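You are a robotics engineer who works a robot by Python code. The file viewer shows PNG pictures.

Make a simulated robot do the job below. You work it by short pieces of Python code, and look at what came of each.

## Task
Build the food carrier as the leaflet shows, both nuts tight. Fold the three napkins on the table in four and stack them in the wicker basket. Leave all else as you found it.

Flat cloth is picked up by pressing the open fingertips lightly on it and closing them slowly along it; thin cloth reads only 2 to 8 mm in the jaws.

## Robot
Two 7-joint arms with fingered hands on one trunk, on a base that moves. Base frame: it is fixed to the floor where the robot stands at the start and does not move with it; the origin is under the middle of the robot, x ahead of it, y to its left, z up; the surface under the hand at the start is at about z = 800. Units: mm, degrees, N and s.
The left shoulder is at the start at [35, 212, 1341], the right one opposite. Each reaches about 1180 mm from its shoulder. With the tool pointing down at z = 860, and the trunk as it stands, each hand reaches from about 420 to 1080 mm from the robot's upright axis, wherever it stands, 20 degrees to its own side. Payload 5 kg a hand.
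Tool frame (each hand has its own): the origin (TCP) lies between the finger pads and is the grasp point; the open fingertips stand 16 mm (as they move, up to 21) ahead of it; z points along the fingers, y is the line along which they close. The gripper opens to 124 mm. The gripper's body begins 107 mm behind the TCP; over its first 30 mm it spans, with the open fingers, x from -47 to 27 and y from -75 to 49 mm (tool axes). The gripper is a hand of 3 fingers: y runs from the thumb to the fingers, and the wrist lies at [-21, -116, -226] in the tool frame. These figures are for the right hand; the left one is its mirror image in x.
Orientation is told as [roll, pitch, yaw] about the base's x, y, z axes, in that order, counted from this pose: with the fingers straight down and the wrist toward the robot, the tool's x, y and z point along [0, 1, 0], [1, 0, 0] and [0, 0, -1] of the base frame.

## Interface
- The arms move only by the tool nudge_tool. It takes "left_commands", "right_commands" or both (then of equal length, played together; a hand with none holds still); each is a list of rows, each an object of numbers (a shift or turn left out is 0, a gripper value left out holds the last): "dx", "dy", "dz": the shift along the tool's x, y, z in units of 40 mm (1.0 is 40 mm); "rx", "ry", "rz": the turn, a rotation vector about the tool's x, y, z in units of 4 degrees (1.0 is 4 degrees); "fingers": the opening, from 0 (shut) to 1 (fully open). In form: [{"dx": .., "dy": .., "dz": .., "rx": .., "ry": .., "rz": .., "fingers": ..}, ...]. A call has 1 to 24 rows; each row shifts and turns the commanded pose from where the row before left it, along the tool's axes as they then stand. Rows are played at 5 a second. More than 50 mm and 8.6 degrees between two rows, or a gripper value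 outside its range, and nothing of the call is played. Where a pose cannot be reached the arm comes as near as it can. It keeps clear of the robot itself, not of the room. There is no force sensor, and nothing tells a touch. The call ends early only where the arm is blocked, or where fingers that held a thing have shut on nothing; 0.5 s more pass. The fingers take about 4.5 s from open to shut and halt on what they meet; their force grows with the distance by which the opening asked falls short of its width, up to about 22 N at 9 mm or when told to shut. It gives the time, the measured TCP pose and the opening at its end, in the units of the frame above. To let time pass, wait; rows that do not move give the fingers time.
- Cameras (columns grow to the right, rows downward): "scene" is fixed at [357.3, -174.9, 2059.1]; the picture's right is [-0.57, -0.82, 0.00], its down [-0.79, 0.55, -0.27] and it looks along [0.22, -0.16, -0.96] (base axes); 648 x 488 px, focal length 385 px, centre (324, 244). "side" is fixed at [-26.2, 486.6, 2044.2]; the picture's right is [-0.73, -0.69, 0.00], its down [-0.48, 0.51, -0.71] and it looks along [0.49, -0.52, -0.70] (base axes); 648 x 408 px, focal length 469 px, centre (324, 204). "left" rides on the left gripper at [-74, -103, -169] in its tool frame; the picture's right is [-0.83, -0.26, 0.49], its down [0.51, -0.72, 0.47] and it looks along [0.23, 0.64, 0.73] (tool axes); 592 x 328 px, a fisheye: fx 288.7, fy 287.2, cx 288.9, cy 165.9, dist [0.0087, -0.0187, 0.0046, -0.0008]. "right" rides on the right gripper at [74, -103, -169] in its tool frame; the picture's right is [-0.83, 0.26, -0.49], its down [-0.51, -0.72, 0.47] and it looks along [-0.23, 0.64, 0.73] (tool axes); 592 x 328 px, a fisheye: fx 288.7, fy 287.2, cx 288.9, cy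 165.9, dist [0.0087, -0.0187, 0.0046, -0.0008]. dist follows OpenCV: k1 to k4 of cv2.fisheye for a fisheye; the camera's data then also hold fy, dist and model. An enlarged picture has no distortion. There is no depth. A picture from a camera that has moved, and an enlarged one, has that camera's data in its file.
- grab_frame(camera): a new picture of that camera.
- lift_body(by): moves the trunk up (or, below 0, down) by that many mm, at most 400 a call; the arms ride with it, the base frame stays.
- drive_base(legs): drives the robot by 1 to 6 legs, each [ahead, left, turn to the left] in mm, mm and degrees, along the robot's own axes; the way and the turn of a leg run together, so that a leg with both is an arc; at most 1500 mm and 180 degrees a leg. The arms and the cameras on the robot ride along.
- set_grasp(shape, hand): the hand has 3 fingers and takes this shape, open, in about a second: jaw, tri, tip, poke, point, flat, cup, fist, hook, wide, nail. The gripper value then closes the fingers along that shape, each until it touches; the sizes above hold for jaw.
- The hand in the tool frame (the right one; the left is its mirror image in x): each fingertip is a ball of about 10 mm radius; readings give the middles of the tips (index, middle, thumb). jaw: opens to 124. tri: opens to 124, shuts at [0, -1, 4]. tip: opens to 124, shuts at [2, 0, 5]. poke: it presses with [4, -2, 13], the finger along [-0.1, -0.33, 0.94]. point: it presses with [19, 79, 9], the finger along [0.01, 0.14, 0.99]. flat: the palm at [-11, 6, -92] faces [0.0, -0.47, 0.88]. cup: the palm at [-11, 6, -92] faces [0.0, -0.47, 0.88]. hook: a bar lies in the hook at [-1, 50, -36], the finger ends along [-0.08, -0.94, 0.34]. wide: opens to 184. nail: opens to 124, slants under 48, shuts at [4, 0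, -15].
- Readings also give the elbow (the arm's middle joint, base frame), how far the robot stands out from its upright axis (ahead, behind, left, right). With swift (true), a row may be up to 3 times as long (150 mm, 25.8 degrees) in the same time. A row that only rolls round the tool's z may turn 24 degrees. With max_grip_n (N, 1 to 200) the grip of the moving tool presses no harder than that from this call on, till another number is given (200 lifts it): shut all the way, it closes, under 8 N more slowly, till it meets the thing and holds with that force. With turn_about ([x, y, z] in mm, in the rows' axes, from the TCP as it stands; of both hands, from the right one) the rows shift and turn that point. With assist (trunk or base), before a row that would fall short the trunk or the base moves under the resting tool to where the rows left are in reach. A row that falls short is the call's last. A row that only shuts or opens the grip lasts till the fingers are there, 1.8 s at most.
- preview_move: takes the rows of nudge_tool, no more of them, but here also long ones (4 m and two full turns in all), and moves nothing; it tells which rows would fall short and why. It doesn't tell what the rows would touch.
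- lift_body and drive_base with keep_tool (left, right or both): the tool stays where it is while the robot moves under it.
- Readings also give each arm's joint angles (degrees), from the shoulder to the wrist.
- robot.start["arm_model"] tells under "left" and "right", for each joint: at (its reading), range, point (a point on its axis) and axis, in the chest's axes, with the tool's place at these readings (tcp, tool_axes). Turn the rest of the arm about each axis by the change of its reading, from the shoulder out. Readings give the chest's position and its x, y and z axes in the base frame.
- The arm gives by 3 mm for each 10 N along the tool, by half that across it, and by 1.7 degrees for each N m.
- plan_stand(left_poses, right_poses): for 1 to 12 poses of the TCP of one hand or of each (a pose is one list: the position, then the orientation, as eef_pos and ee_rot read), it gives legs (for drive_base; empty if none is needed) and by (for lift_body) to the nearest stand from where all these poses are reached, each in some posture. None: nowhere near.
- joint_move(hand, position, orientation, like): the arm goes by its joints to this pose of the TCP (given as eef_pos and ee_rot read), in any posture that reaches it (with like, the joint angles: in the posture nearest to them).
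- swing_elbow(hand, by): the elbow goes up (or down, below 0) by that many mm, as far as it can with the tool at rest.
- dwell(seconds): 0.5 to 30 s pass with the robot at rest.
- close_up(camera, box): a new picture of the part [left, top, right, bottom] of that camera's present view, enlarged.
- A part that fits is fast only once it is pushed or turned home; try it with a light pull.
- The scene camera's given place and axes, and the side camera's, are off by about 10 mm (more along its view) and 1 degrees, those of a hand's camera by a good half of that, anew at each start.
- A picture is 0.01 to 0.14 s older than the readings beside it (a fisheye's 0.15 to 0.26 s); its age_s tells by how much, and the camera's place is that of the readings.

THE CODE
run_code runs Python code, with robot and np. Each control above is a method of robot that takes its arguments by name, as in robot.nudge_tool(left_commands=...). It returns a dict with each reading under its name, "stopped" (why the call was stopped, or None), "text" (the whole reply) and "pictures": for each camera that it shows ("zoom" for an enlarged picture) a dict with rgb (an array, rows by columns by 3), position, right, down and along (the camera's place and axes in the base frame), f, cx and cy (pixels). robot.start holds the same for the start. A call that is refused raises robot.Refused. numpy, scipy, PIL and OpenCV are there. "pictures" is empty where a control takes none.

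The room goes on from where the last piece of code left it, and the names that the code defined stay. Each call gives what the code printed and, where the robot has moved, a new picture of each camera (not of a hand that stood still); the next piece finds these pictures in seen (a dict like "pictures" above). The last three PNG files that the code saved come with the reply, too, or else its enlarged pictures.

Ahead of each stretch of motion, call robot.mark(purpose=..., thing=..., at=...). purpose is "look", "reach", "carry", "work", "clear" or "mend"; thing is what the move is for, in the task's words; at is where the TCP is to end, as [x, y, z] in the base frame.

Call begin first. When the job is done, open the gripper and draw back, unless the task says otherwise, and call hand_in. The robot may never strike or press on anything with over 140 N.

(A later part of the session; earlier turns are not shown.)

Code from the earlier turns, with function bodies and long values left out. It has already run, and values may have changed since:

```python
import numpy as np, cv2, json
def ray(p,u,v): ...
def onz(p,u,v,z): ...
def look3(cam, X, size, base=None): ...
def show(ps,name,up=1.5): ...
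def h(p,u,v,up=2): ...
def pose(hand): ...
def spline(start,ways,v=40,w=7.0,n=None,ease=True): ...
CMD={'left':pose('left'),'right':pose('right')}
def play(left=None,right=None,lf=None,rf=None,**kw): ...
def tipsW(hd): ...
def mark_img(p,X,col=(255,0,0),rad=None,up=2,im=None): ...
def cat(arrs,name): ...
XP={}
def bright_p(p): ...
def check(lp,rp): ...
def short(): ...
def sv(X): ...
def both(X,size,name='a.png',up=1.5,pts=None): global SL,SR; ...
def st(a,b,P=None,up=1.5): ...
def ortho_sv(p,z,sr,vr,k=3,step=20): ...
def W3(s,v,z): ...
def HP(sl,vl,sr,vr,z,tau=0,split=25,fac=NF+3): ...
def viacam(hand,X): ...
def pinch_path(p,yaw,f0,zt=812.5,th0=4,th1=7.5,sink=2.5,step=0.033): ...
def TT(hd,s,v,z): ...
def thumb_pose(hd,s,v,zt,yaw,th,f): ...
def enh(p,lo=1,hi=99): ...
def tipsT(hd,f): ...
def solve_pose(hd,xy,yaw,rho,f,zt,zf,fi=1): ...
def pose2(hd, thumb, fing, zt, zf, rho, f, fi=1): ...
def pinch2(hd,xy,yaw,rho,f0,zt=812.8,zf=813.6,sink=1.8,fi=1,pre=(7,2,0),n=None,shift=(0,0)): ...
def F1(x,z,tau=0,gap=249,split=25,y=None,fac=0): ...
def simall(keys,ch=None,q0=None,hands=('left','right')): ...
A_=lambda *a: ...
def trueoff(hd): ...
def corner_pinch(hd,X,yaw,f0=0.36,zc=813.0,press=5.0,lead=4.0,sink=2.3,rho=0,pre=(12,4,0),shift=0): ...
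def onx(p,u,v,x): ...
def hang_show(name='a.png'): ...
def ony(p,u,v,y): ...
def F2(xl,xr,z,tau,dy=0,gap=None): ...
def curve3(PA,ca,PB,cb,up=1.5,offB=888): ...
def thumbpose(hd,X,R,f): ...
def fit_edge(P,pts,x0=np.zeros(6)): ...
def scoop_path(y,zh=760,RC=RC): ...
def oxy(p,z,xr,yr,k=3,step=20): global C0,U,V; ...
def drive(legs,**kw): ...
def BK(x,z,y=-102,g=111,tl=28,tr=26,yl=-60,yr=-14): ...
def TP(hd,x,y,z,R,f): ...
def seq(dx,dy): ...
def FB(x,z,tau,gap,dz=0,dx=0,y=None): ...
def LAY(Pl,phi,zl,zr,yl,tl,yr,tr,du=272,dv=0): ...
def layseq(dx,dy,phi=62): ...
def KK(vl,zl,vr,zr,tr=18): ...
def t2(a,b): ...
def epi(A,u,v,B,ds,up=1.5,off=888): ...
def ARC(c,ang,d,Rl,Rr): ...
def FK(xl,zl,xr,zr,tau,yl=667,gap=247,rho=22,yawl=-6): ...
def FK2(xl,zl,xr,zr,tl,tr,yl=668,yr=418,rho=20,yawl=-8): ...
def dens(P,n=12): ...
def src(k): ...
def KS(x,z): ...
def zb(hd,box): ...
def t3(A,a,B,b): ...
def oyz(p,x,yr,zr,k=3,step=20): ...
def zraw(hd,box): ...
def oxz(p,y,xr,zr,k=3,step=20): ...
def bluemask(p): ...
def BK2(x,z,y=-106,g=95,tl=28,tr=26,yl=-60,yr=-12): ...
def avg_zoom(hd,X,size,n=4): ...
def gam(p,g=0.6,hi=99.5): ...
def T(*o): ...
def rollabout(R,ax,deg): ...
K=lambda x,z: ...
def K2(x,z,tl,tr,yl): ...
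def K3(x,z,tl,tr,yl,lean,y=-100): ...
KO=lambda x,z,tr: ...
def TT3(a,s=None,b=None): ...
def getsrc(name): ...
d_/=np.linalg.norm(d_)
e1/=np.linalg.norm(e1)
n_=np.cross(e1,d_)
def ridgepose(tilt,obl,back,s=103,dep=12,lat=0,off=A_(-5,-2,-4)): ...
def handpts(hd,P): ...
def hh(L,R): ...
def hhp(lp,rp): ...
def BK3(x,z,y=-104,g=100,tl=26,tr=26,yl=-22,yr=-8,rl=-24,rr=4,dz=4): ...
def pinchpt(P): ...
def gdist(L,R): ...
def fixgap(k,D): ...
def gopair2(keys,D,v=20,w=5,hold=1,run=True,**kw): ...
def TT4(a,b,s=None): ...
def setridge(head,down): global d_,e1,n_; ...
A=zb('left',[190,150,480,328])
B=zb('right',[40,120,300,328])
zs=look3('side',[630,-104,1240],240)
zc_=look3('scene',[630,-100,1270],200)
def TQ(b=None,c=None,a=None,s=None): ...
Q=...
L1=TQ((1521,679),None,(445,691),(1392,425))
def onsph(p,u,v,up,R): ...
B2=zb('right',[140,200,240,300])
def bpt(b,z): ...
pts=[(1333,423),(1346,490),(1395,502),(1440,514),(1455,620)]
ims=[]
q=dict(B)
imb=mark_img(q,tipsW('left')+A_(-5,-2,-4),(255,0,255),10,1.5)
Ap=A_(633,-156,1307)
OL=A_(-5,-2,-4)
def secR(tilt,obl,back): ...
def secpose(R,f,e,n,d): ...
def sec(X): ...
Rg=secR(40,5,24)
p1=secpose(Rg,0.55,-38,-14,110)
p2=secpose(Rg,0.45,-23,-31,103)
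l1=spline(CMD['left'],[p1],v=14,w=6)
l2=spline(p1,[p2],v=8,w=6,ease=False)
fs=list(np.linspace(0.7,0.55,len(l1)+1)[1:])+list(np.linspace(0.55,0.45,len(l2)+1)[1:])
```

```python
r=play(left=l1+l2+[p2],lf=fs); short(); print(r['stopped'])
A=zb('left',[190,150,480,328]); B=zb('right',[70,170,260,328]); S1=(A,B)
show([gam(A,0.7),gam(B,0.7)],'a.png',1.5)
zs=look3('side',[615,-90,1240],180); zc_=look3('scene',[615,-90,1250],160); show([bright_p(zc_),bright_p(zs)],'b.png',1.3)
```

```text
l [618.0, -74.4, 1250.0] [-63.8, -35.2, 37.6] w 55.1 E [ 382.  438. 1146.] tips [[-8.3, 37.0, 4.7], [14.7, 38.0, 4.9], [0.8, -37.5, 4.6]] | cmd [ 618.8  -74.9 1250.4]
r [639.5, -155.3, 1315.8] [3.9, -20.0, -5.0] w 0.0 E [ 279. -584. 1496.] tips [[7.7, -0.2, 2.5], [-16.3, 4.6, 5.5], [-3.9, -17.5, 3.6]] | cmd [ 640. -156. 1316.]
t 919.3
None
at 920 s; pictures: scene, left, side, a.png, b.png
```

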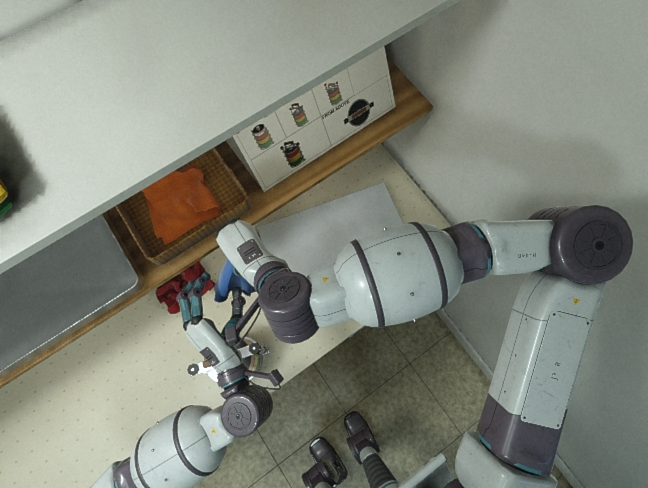

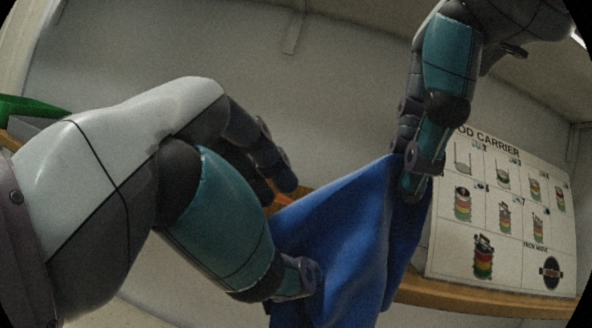

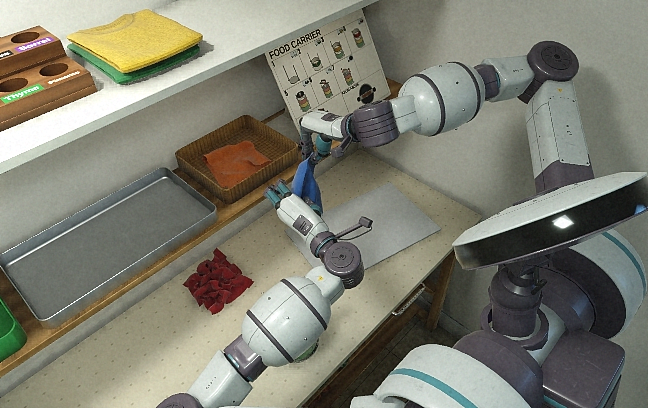

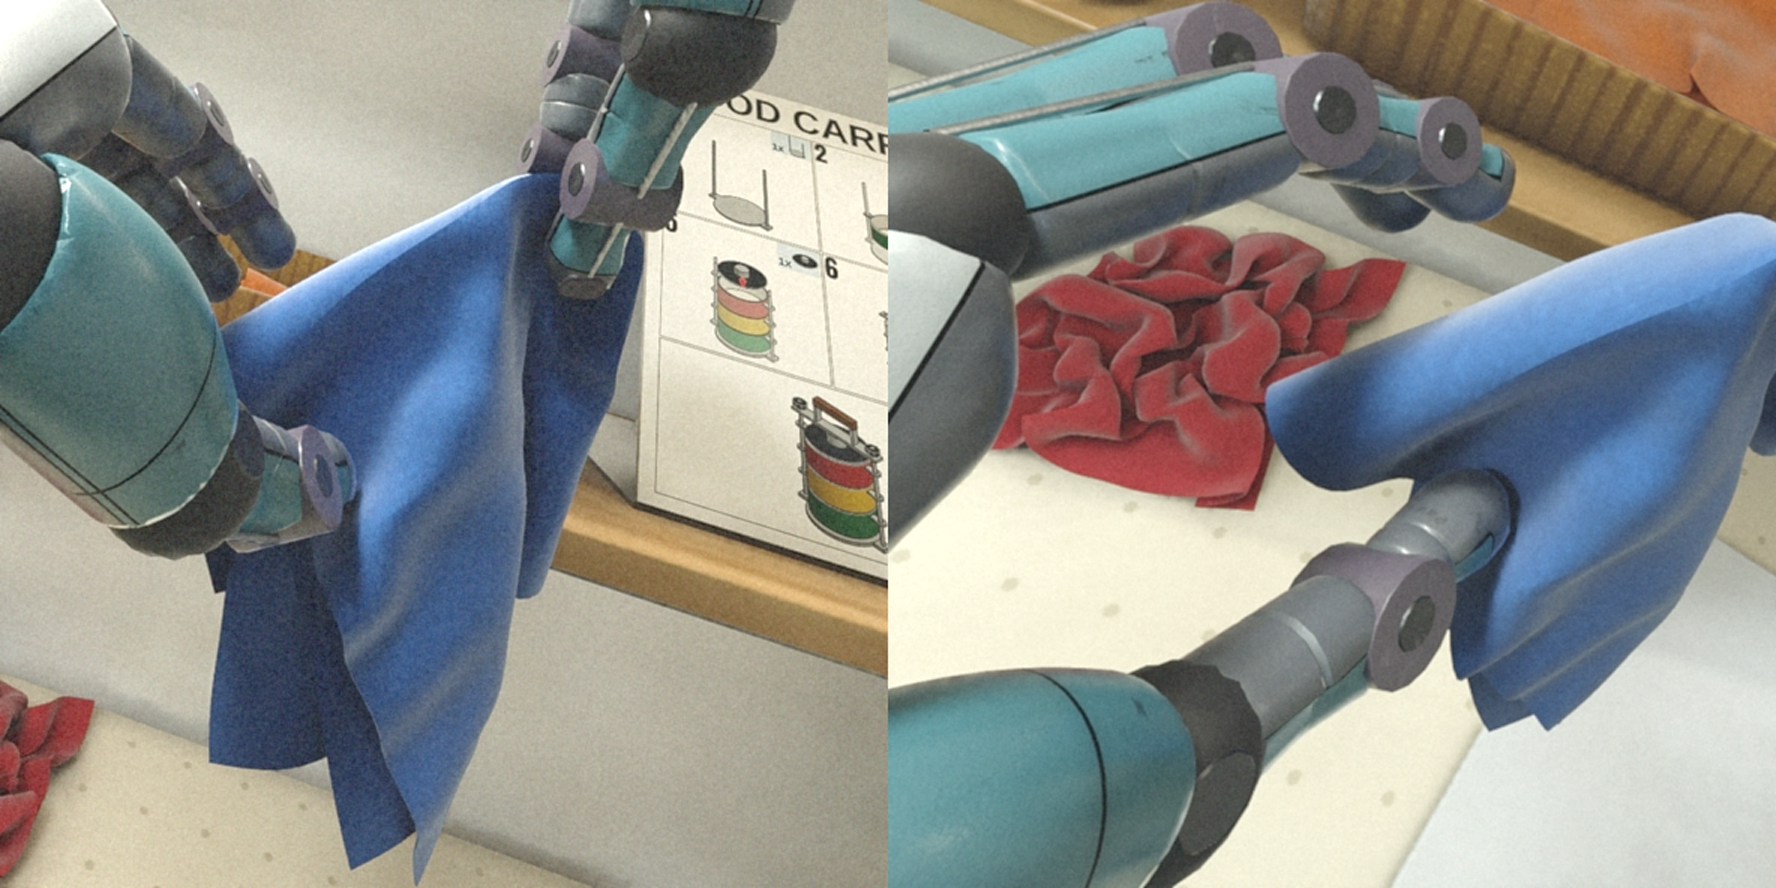

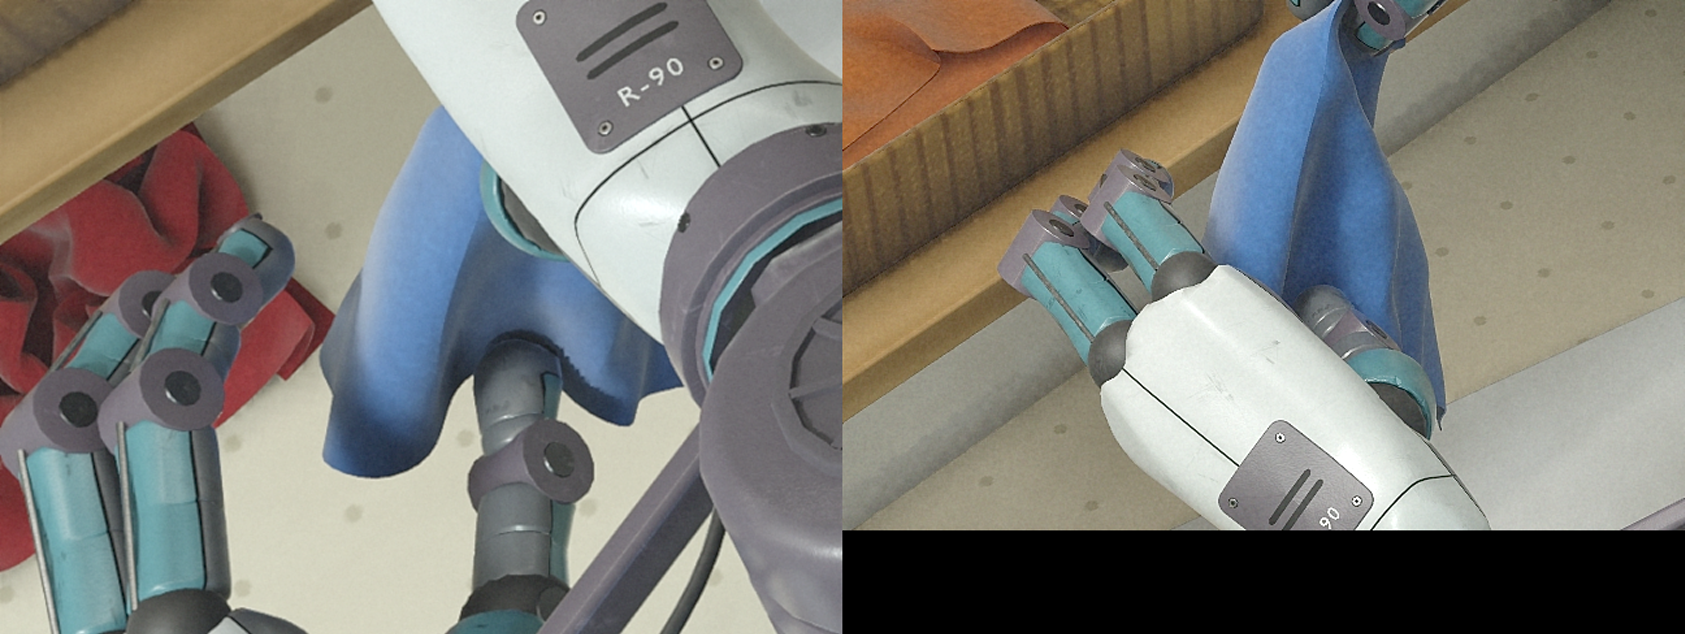

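```python
fs=np.linspace(0.45,0.0,11)[1:]; th=[A_(-23,-31,103)+(A_(-12,-24,97)-A_(-23,-31,103))*[t,t,min(1,t*3)] for t in np.linspace(0,1,11)[1:]]
lp=[secpose(Rg,f,*t) for f,t in zip(fs,th)]
r=play(left=lp+[lp[-1]]*1,lf=list(fs)+[0.0]); 
r=play(left=[lp[-1]],lf=[0.0]); short(); print(r['stopped'])
D1=gdist(CMD['left'],CMD['right']); print(D1)
A=zb('left',[190,150,480,328]); B=zb('right',[70,170,260,328]); S1=(A,B)
show([gam(A,0.7),gam(B,0.7)],'a.png',1.5)
zs=look3('side',[615,-90,1240],180); zc_=look3('scene',[615,-90,1250],160); show([bright_p(zc_),bright_p(zs)],'b.png',1.3)
```

```text
l [610.7, -85.4, 1243.5] [-63.8, -35.2, 37.6] w 0.0 E [ 385.  427. 1139.] tips [[-3.8, 5.6, 4.8], [15.7, 5.2, 4.6], [0.2, -14.6, 4.9]] | cmd [ 611.6  -86.6 1243.5]
r [639.5, -155.4, 1315.5] [3.9, -20.0, -5.0] w 0.0 E [ 280. -584. 1495.] tips [[7.7, -0.2, 2.5], [-16.3, 4.6, 5.5], [-3.9, -17.5, 3.6]] | cmd [ 640. -156. 1316.]
t 922.9
None
98.17378478349043
at 923 s; pictures: scene, left, side, a.png, b.png
```

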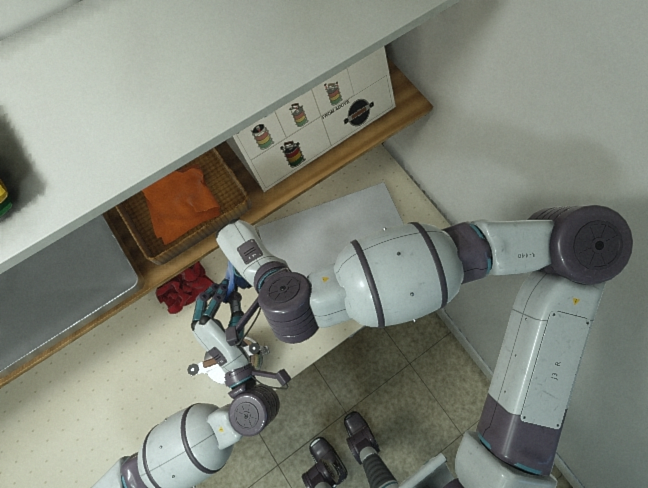

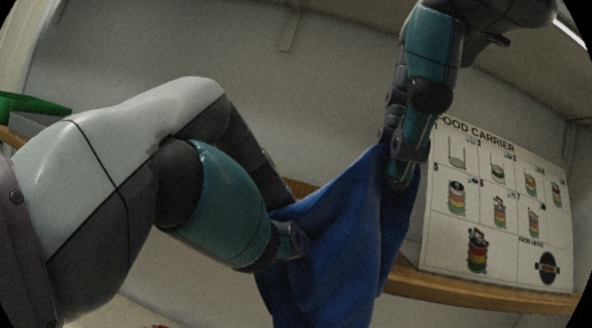

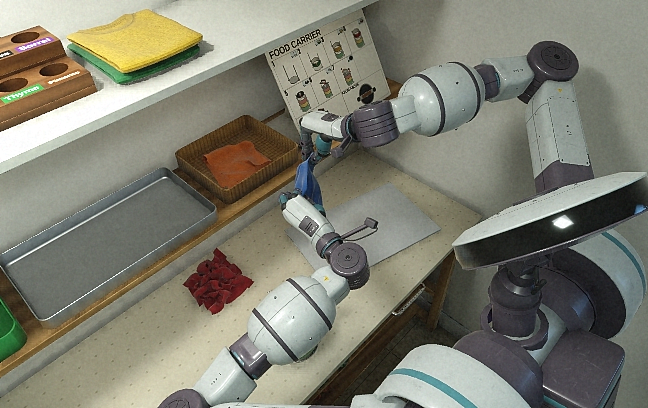

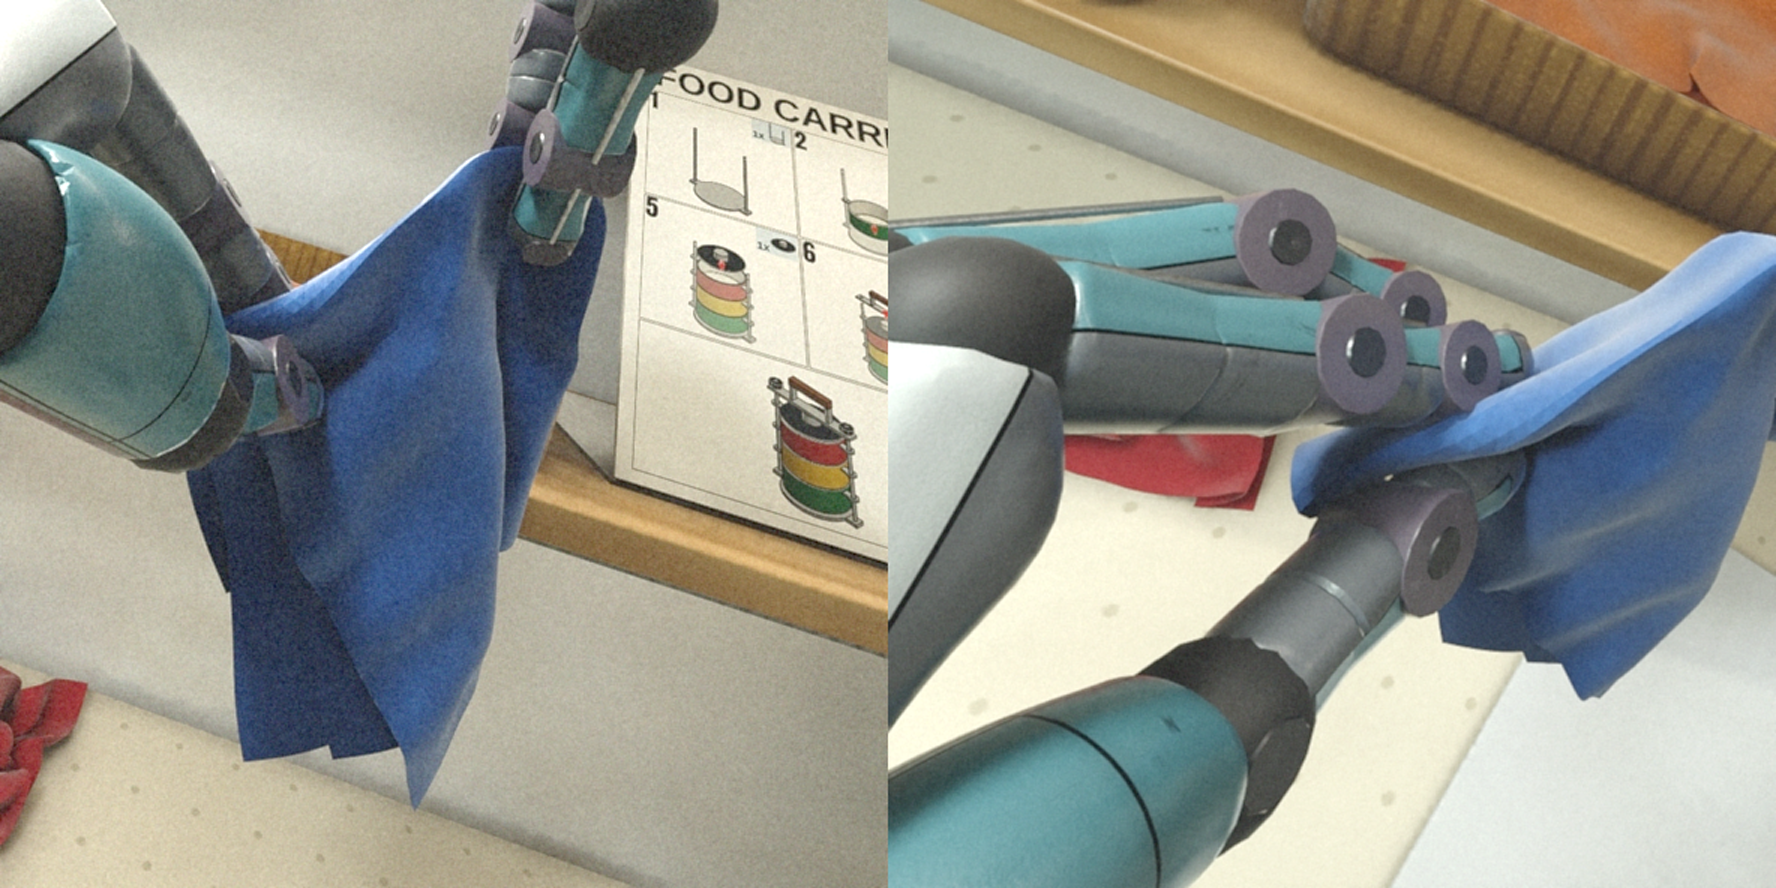

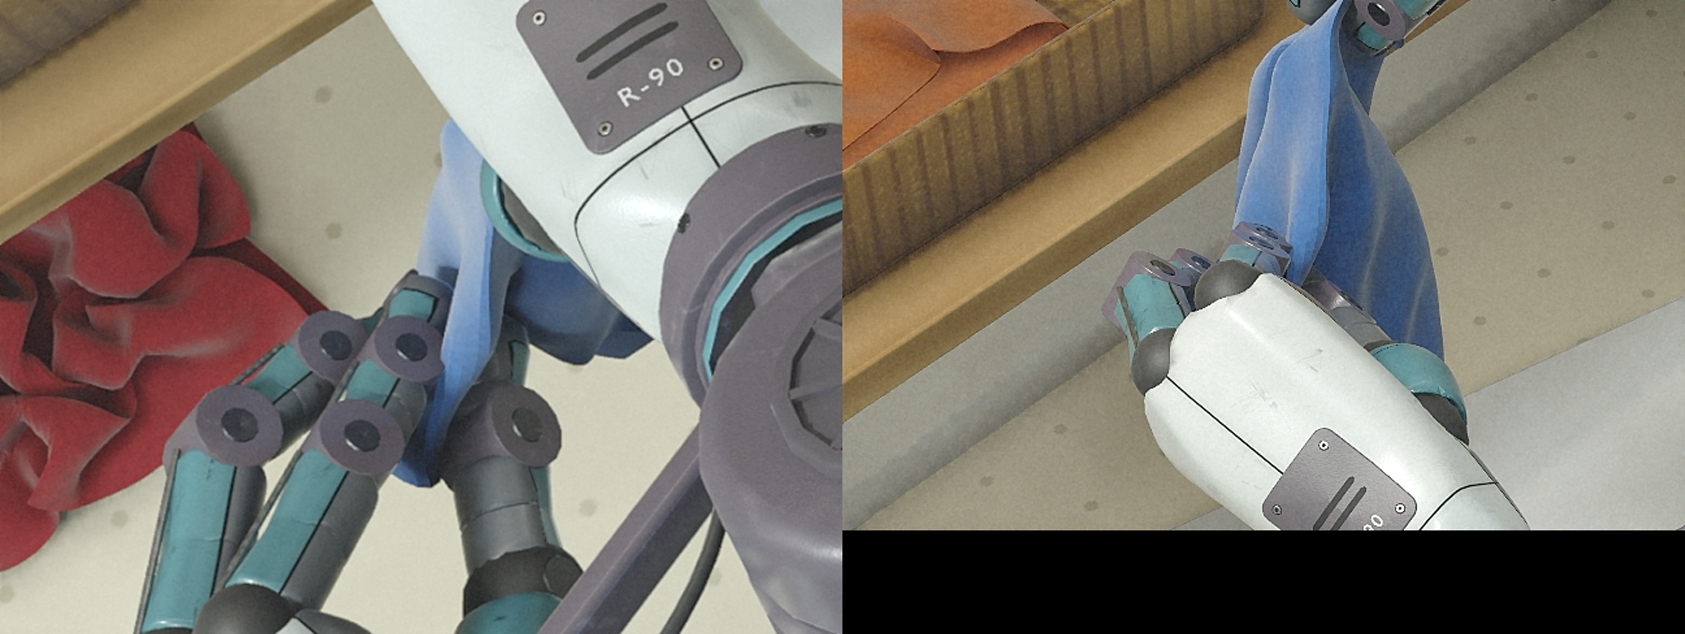

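```python
D1=102
lev=fixgap(BK3(640,1318,g=104,tl=18,tr=20,yl=-14,yr=-5,rl=-26,rr=4,dz=2),D1)
robot.mark(purpose='carry',thing='blue napkin',at=[912,-156,1238])
gopair2([lev],D1,v=14,w=6,hold=3)
A=zb('left',[190,170,480,328]); B=zb('right',[40,120,300,328]); S1=(A,B)
show([gam(A,0.7),gam(B,0.7)],'a.png',1.5)
zs=look3('side',[640,-104,1240],280); show([bright_p(zs)],'b.png',1.5)
```

```text
rows 10 hands (25, 'cam', 'cam')
L err   0 clr  131 handle  @0/10 mg   8 j4 q [105, 45, -73, 121, 58, -59, 76] E [379, 512, 1351]
R err   0 clr  135 wallR   @0/10 mg  16 j4 q [135, 52, -104, 128, 54, -74, 87] E [279, -585, 1495]
l [639.1, -51.6, 1318.1] [-26.0, -18.2, -13.9] w 0.0 E [ 378.  513. 1350.] tips [[-3.8, 5.6, 4.8], [15.7, 5.2, 4.6], [1.3, -13.2, 4.7]] | cmd [ 640.   -52.7 1318. ]
r [639.3, -155.0, 1316.0] [4.0, -20.0, -5.1] w 0.0 E [ 280. -584. 1495.] tips [[7.7, -0.2, 2.5], [-16.3, 4.6, 5.5], [-3.9, -17.5, 3.6]] | cmd [ 640. -156. 1316.]
t 926.0
at 926 s; pictures: scene, left, side, a.png, b.png
```

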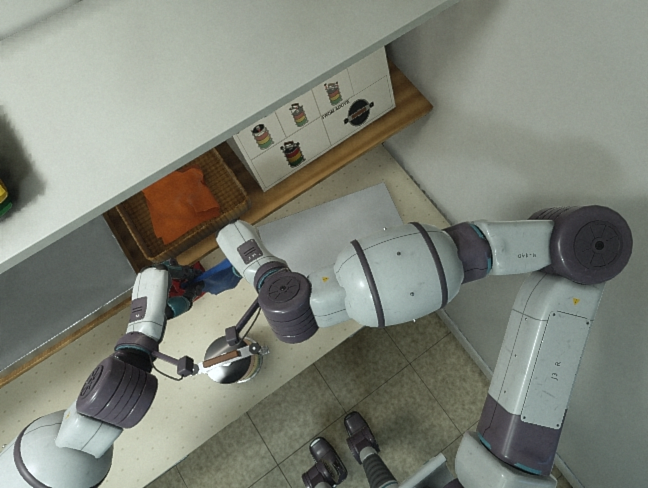

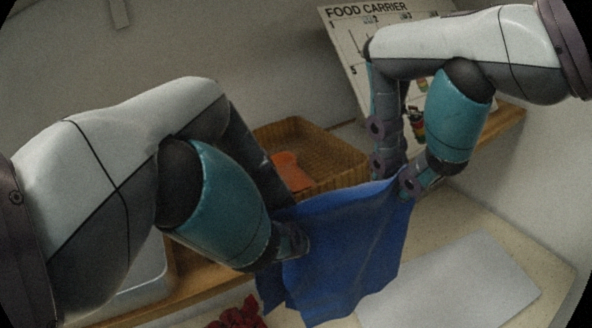

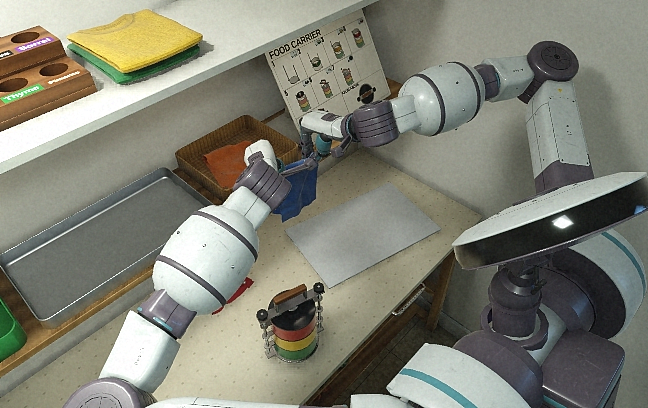

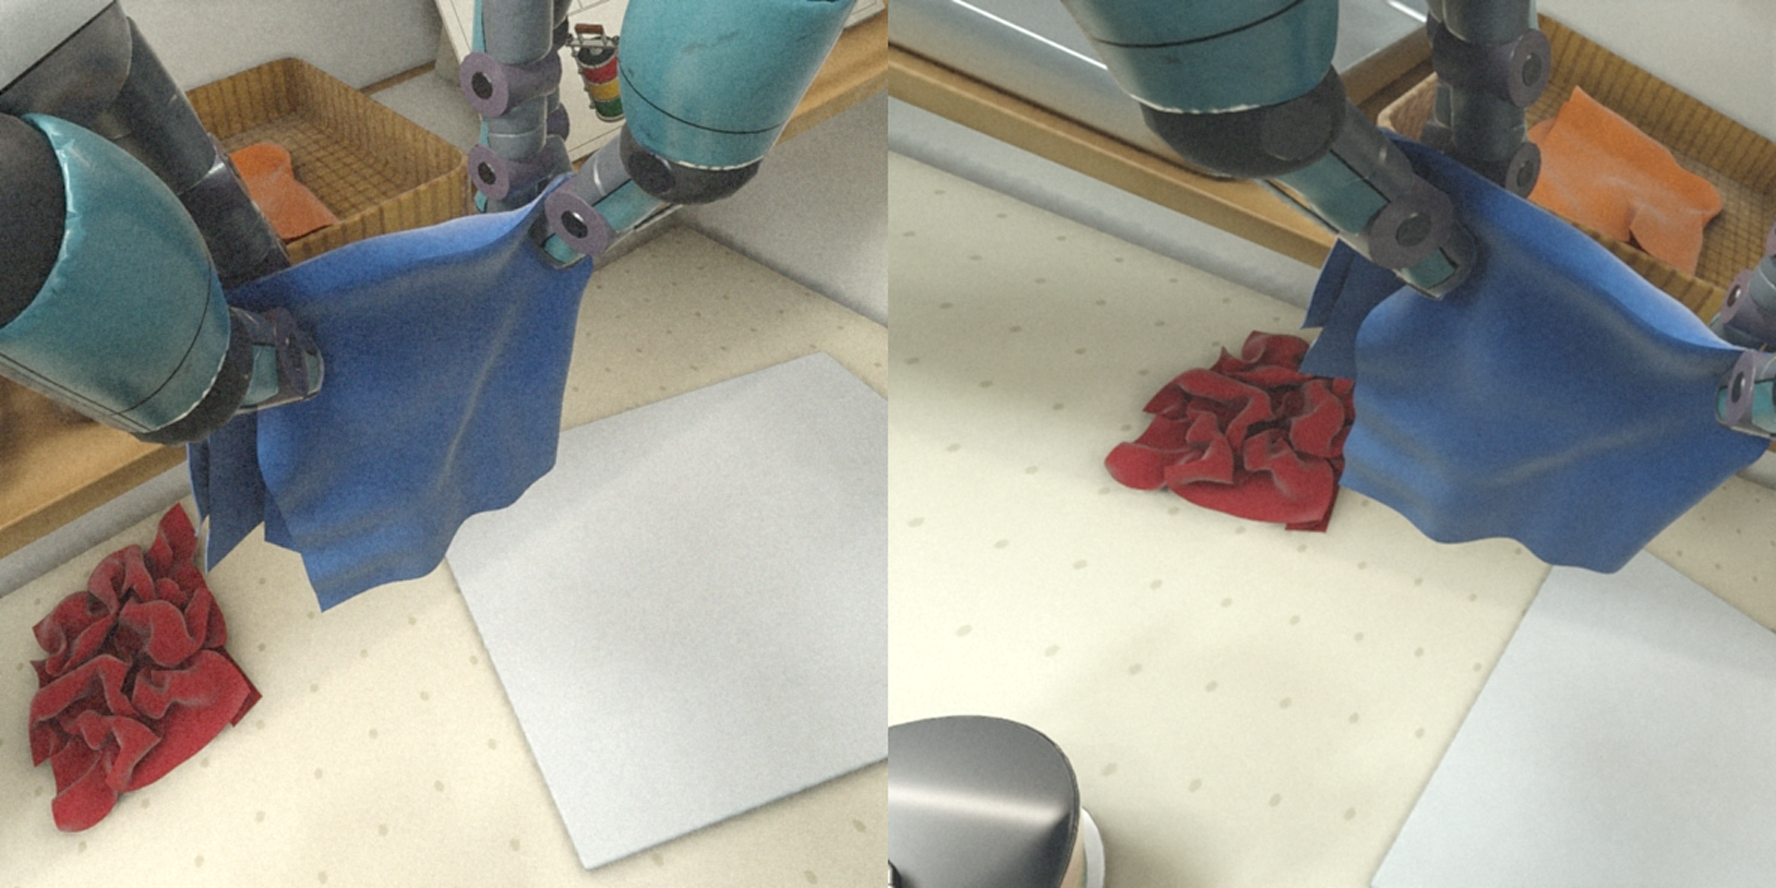

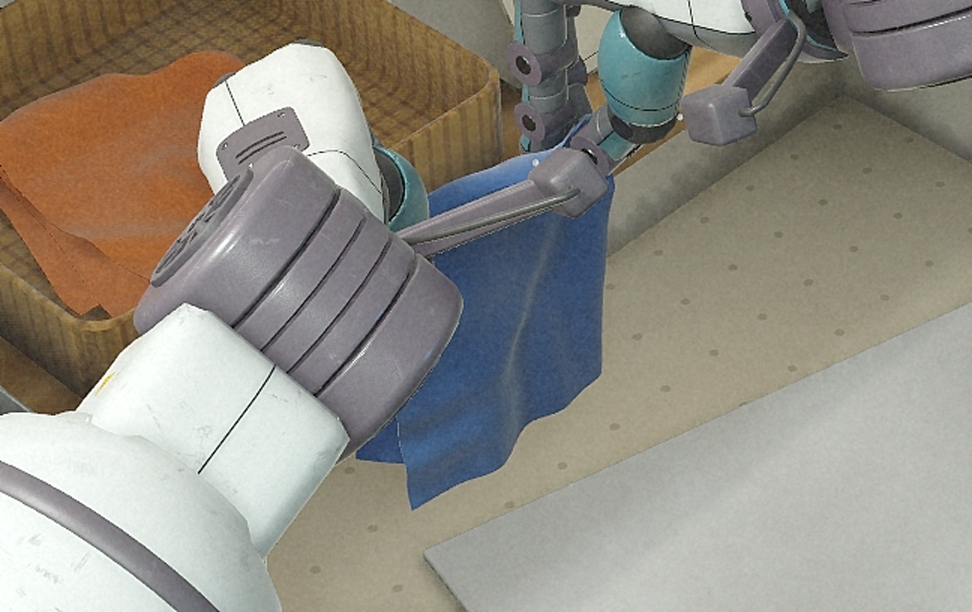

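```python
gp=pose('left')[0]+A_(-5,-2,-8)
C=[TT4((322,611),(1338,483),(412,510)),T(h(A,264,539,1.5),h(zs,356,458,1.5)),TT4((208,572),(1300,372)),TT4((200,545),(1302,328))]
C=np.array(C); print(np.linalg.norm(C[:,None]-C[None],axis=2).round())
print('from apex',[round(np.linalg.norm(c-pose('right')[0]-A_(-6,0,-8))) for c in C])
A2=zb('left',[235,255,315,328]); B2=zb('right',[85,170,165,260]); show([gam(A2,0.6),gam(B2,0.6)],'a.png',1.5)
```

```text
[ 632.5  -45.5 1155.8] [6.8, 6.0, 1.8] d from grip 155
[ 658.1  -37.2 1175. ] [3.4, 3.4] d from grip 138
[ 650.8  -12.5 1191.3] [5.3, 5.3] d from grip 127
[ 639.5  -13.5 1229.9] [6.6, 6.6] d from grip 90
[[ 0. 33. 52. 81.]
 [33.  0. 30. 63.]
 [52. 30.  0. 40.]
 [81. 63. 40.  0.]]
from apex [188, 179, 185, 162]
at 926 s; pictures: a.png
```

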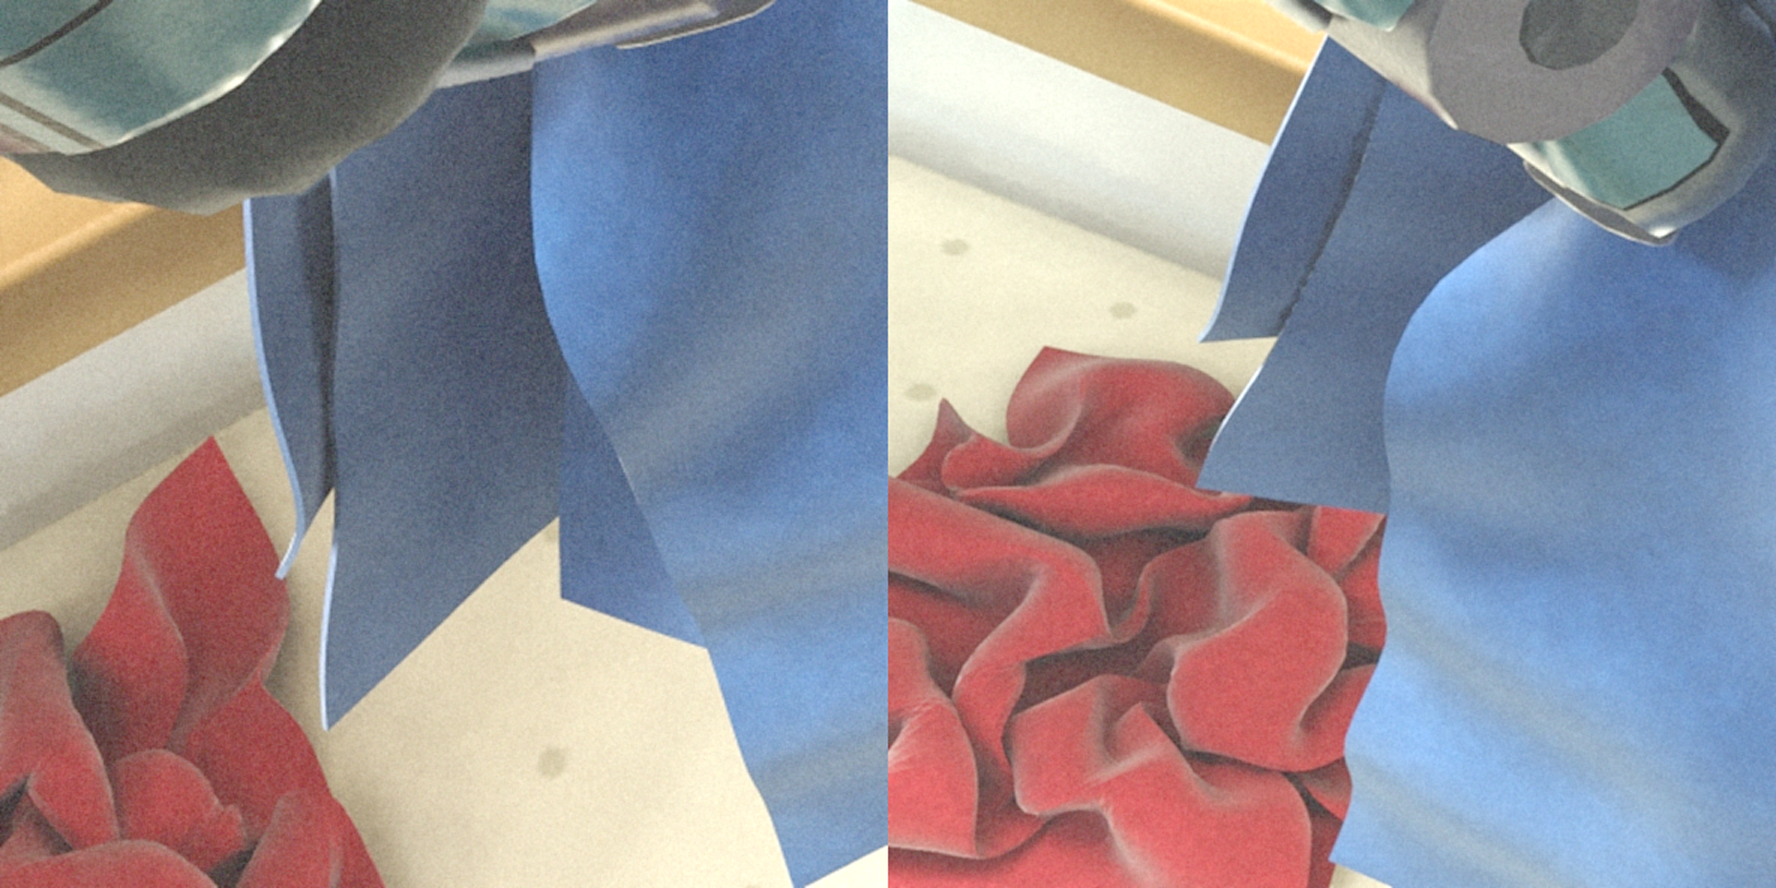

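```python
a=TT4((322,611),(1338,483)); b=T(h(A,322,611,1.5),h(zs,412,510,1.5)); c=T(h(B,1338-888,483,1.5),h(zs,412,510,1.5))
print('red far corner'); TT4((180,503),(1430,358)) if False else None
print('mat corner'); TT4((446,555),(1553,562)); T(h(A,446,555,1.5),h(zs,424,551,1.5)); T(h(B,1553-888,562,1.5),h(zs,424,551,1.5))
print('red near-right'); TT4((262,695),(1326,532))
print(A['position'],B['position'],XP)
```

```text
[ 622.2  -46.3 1176. ] [5.7, 5.7] d from grip 135
[ 630.1  -46.  1153.9] [4.0, 4.0] d from grip 156
[ 637.4  -45.  1153.9] [2.6, 2.6] d from grip 156
red far corner
mat corner
[ 690.9 -159.6 1019.1] [15.9, 15.9] d from grip 315
[ 703.4 -139.1  997.1] [24.7, 24.7] d from grip 332
[ 790.9 -193.1  880. ] [12.1, 12.1] d from grip 479
red near-right
[725.8 -20.  906. ] [9.8, 9.8] d from grip 416
[ 485.2    -6.82 1458.8 ] [ 486.99  -83.77 1442.01] {'left': array([-4.3 , -0.42, -1.6 ,  0.21,  0.14, -0.05]), 'right': array([-2.51, -3.37, -1.89, -0.36, -0.22,  0.74])}
at 926 s; pictures: none, as the robot has not moved
```

```python
K4=lambda x,z,t=26:BK3(x,z,g=103,tl=t,tr=t,yl=-18,yr=-7,rl=-25,rr=4,dz=4)
keys=[K4(662,1296,22),K4(695,1276),K4(760,1270),K4(805,1260),K4(840,1243),K4(875,1235),K4(912,1232)]
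simall([('k%d'%i,k) for i,k in enumerate(keys)])
gopair2(keys,D1,v=15,w=5,hold=2)
A=zb('left',[170,170,480,328]); B=zb('right',[40,120,320,328]); S1=(A,B)
show([gam(A,0.7),gam(B,0.7)],'a.png',1.5)
zs=look3('side',[860,-100,1210],320); zc_=look3('scene',[850,-100,1210],300); show([gam(zc_,0.7),gam(zs,0.7)],'b.png',1.4)
```

```text
l k0      err   0 clr  146 basket  @0/1 mg  24 j4 q [102, 46, -74, 119, 55, -52, 70] E [375, 516, 1332]
l k1      err   0 clr  114 basket  @0/1 mg  27 j4 q [99, 46, -75, 116, 49, -46, 70] E [377, 513, 1311]
l k2      err   0 clr   88 basket  @2/3 mg  30 j4 q [100, 42, -76, 106, 53, -42, 63] E [395, 491, 1313]
l k3      err   0 clr   70 basket  @1/2 mg  41 j4 q [100, 40, -77, 99, 56, -38, 58] E [408, 473, 1313]
l k4      err   0 clr   53 basket  @0/1 mg  51 j4 q [99, 37, -79, 93, 59, -35, 53] E [419, 456, 1308]
l k5      err   0 clr   45 basket  @0/1 mg  57 j2 q [100, 35, -80, 86, 63, -32, 48] E [430, 437, 1310]
l k6      err   0 clr   36 wallB   @0/1 mg  54 j2 q [101, 31, -81, 78, 70, -30, 40] E [443, 414, 1314]
r k0      err   0 clr  144 wallR   @0/1 mg  17 j4 q [133, 51, -106, 127, 48, -74, 91] E [295, -576, 1486]
r k1      err   0 clr  134 basket  @0/1 mg  19 j4 q [130, 50, -108, 124, 40, -72, 93] E [309, -569, 1471]
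r k2      err   0 clr  100 leaf1   @2/3 mg  21 j4 q [128, 46, -108, 115, 39, -67, 91] E [333, -548, 1467]
r k3      err   0 clr   77 leaf1   @1/2 mg  32 j4 q [126, 43, -108, 108, 39, -63, 89] E [352, -531, 1461]
r k4      err   0 clr   64 basket  @0/1 mg  38 j3 q [124, 41, -109, 102, 38, -60, 89] E [368, -516, 1451]
r k5      err   0 clr   56 basket  @0/1 mg  38 j3 q [122, 38, -109, 96, 38, -56, 87] E [383, -499, 1446]
r k6      err   0 clr   53 basket  @0/1 mg  38 j3 q [121, 36, -109, 89, 40, -53, 85] E [398, -479, 1441]
rows 21 hands (28, 'cam', 'cam')
L err   0 clr   36 wallB   @20/21 mg  23 j4 q [101, 31, -80, 78, 70, -30, 40] E [443, 414, 1313]
R err   0 clr   53 basket  @20/21 mg  16 j4 q [121, 36, -109, 89, 40, -53, 85] E [398, -479, 1441]
l [911.5, -52.0, 1232.9] [-25.1, -26.2, -17.8] w 0.0 E [ 442.  414. 1311.] tips [[-3.8, 5.6, 4.8], [14.9, 4.2, 5.2], [0.2, -14.4, 5.0]] | cmd [ 912.   -52.3 1232. ]
r [911.7, -154.3, 1228.3] [3.7, -26.2, -6.8] w 0.0 E [ 398. -478. 1438.] tips [[8.1, -2.3, 3.6], [-16.4, 5.5, 4.7], [-5.2, -16.9, 4.4]] | cmd [ 912.  -155.5 1228. ]
t 931.0
at 931 s; pictures: scene, right, left, side, a.png, b.png
```

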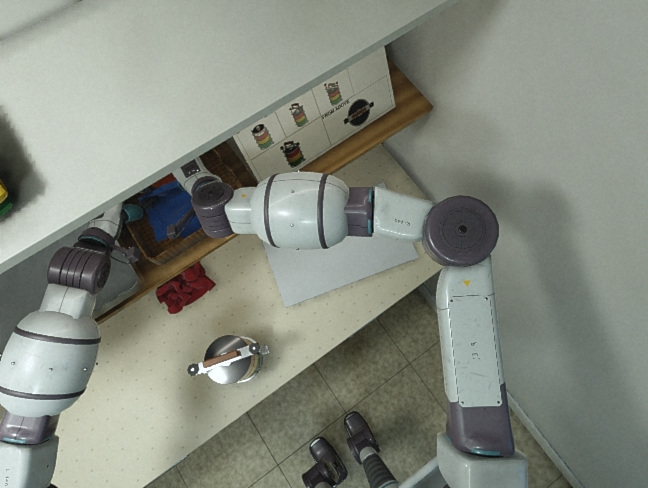

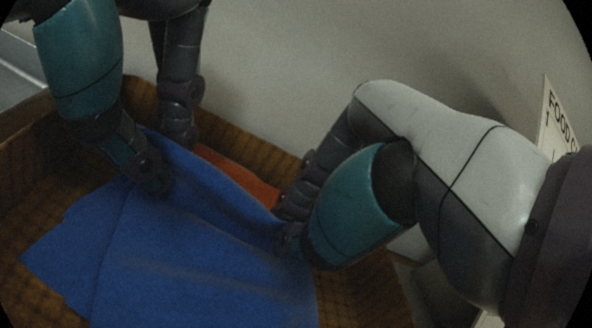

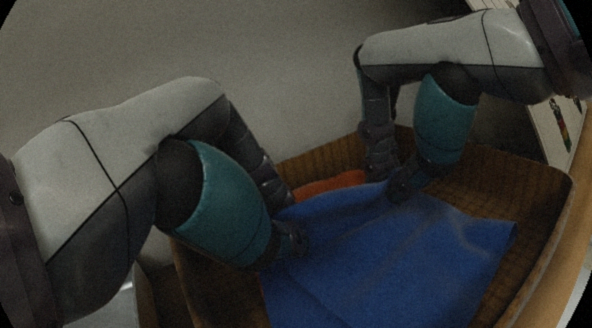

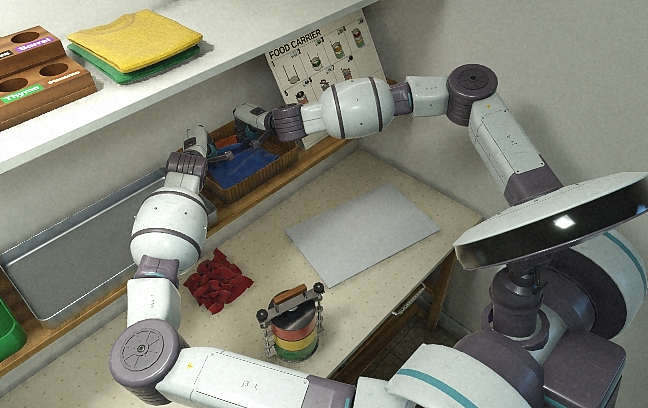

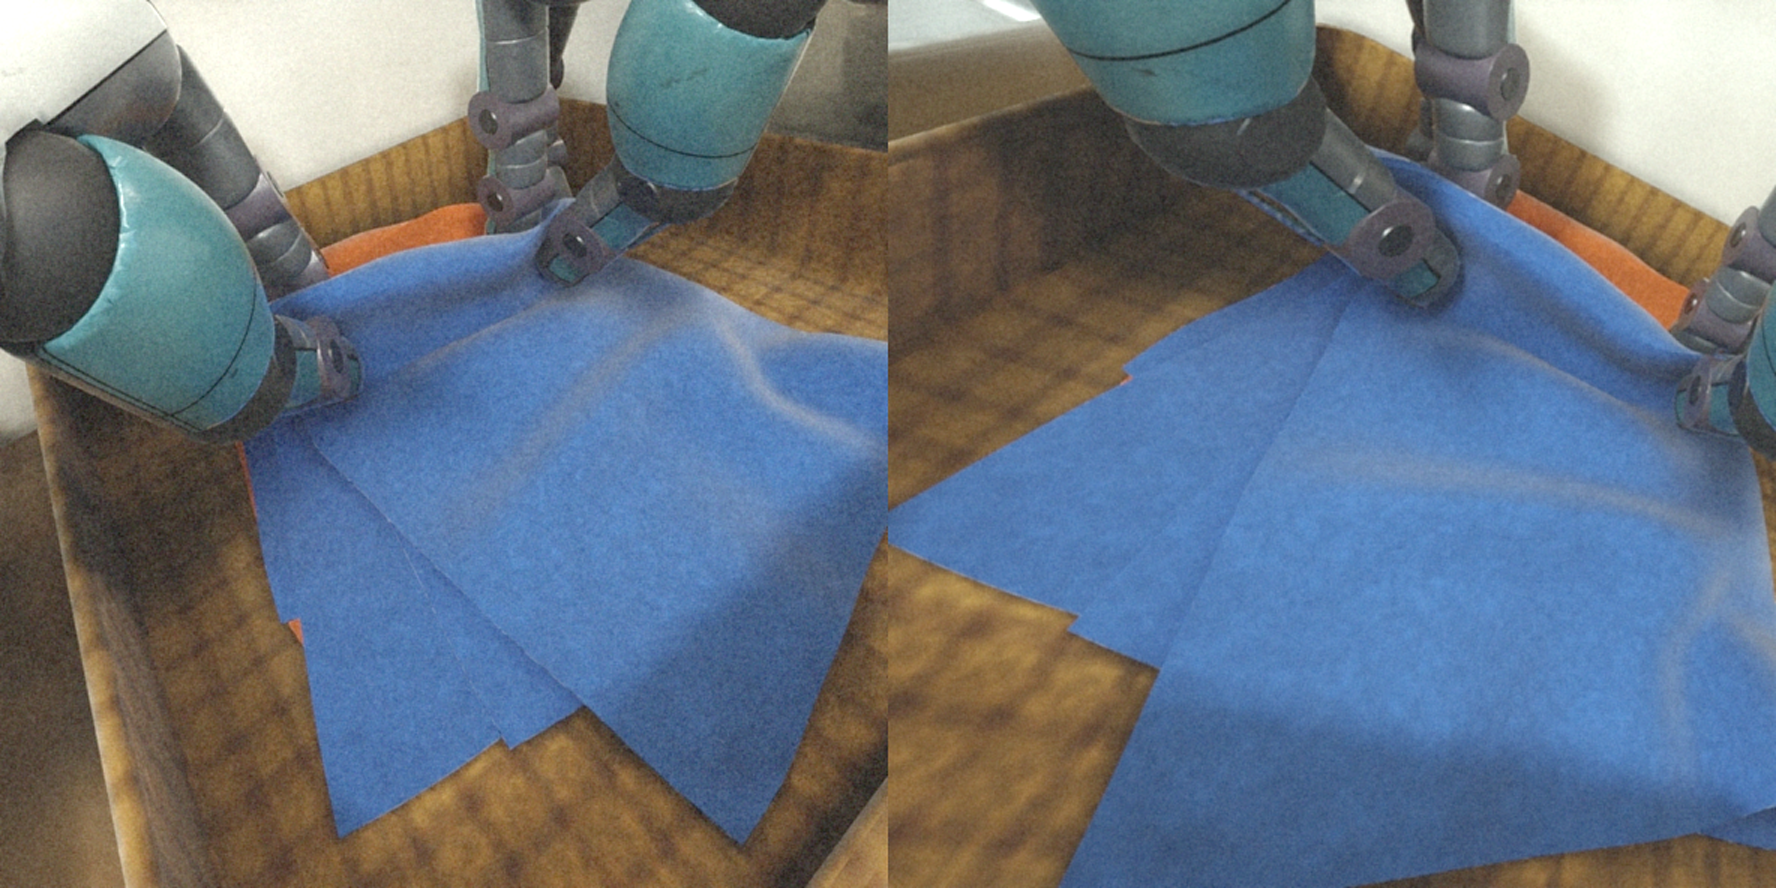

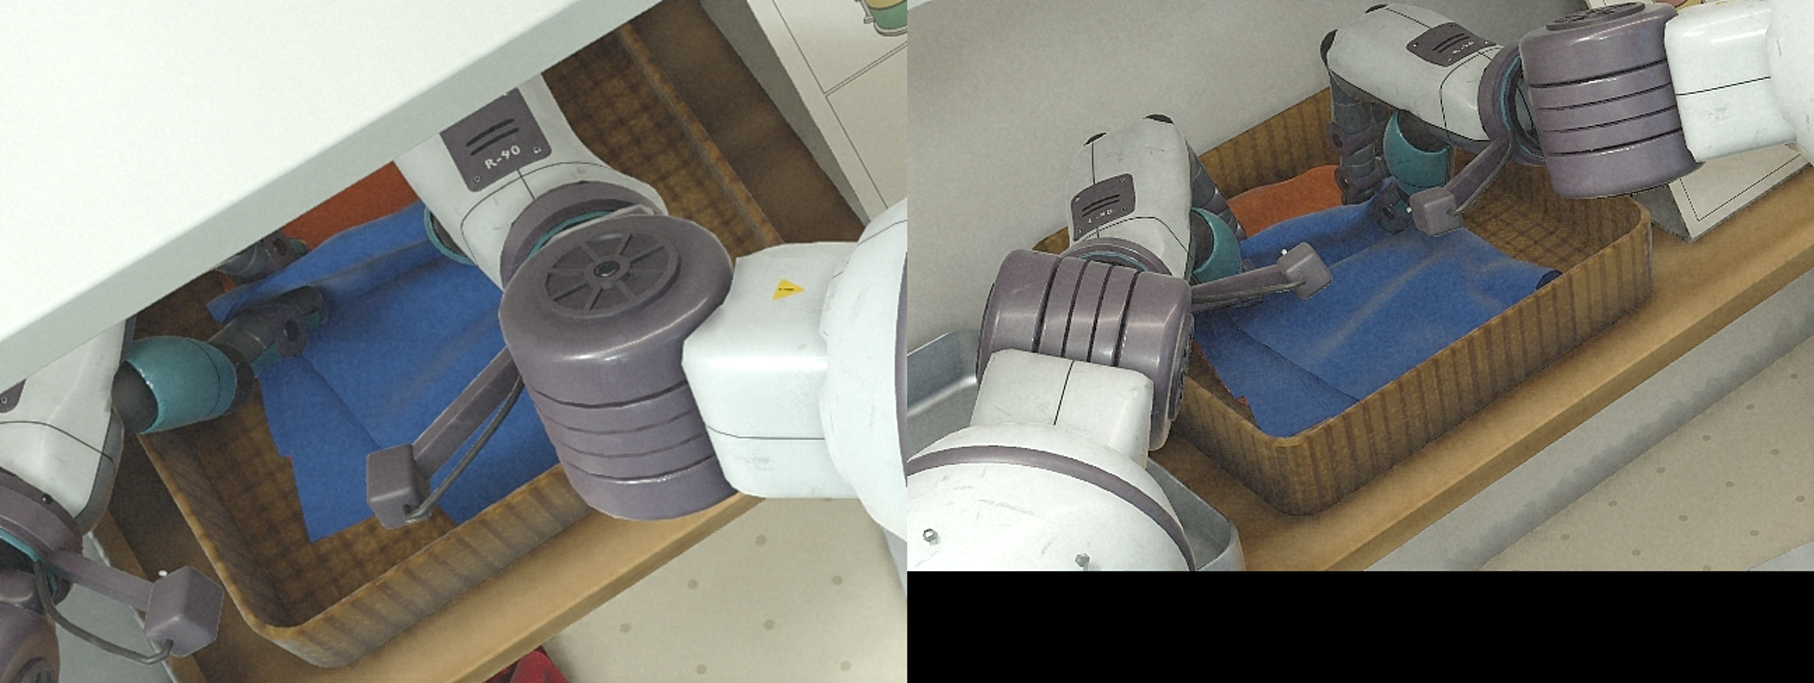

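```python
def az(p,u,v,z,up=1.5): return onz(p,(u+.5)/up-.5,(v+.5)/up-.5,z)
C=np.array([az(A,741,845,1193),az(A,512,749,1193),az(A,340,838,1192),az(A,281,623,1196)]); print(C.round())
print(np.linalg.norm(C[:,None]-C[None],axis=2).round())
print(az(B,1068-888,630,1193).round(),az(B,1125-888,372,1196).round(),az(zc_,310,543,1192,1.4).round(),az(zc_,277,456,1196,1.4).round())
A3=zb('left',[230,200,520,328]); 
cat([oxy(A3,1195,(730,980),(-240,30),3),oxy(zc_,1195,(730,980),(-240,30),3)],'a.png')
```

```text
[[ 768.  -57. 1193.]
 [ 799.  -35. 1193.]
 [ 807.    1. 1192.]
 [ 847.   -7. 1196.]]
[[ 0. 38. 70. 94.]
 [38.  0. 37. 56.]
 [70. 37.  0. 41.]
 [94. 56. 41.  0.]]
[ 809.  -40. 1193.] [ 856.  -13. 1196.] [ 814.   -1. 1192.] [ 856.   -9. 1196.]
at 931 s; pictures: a.png
```

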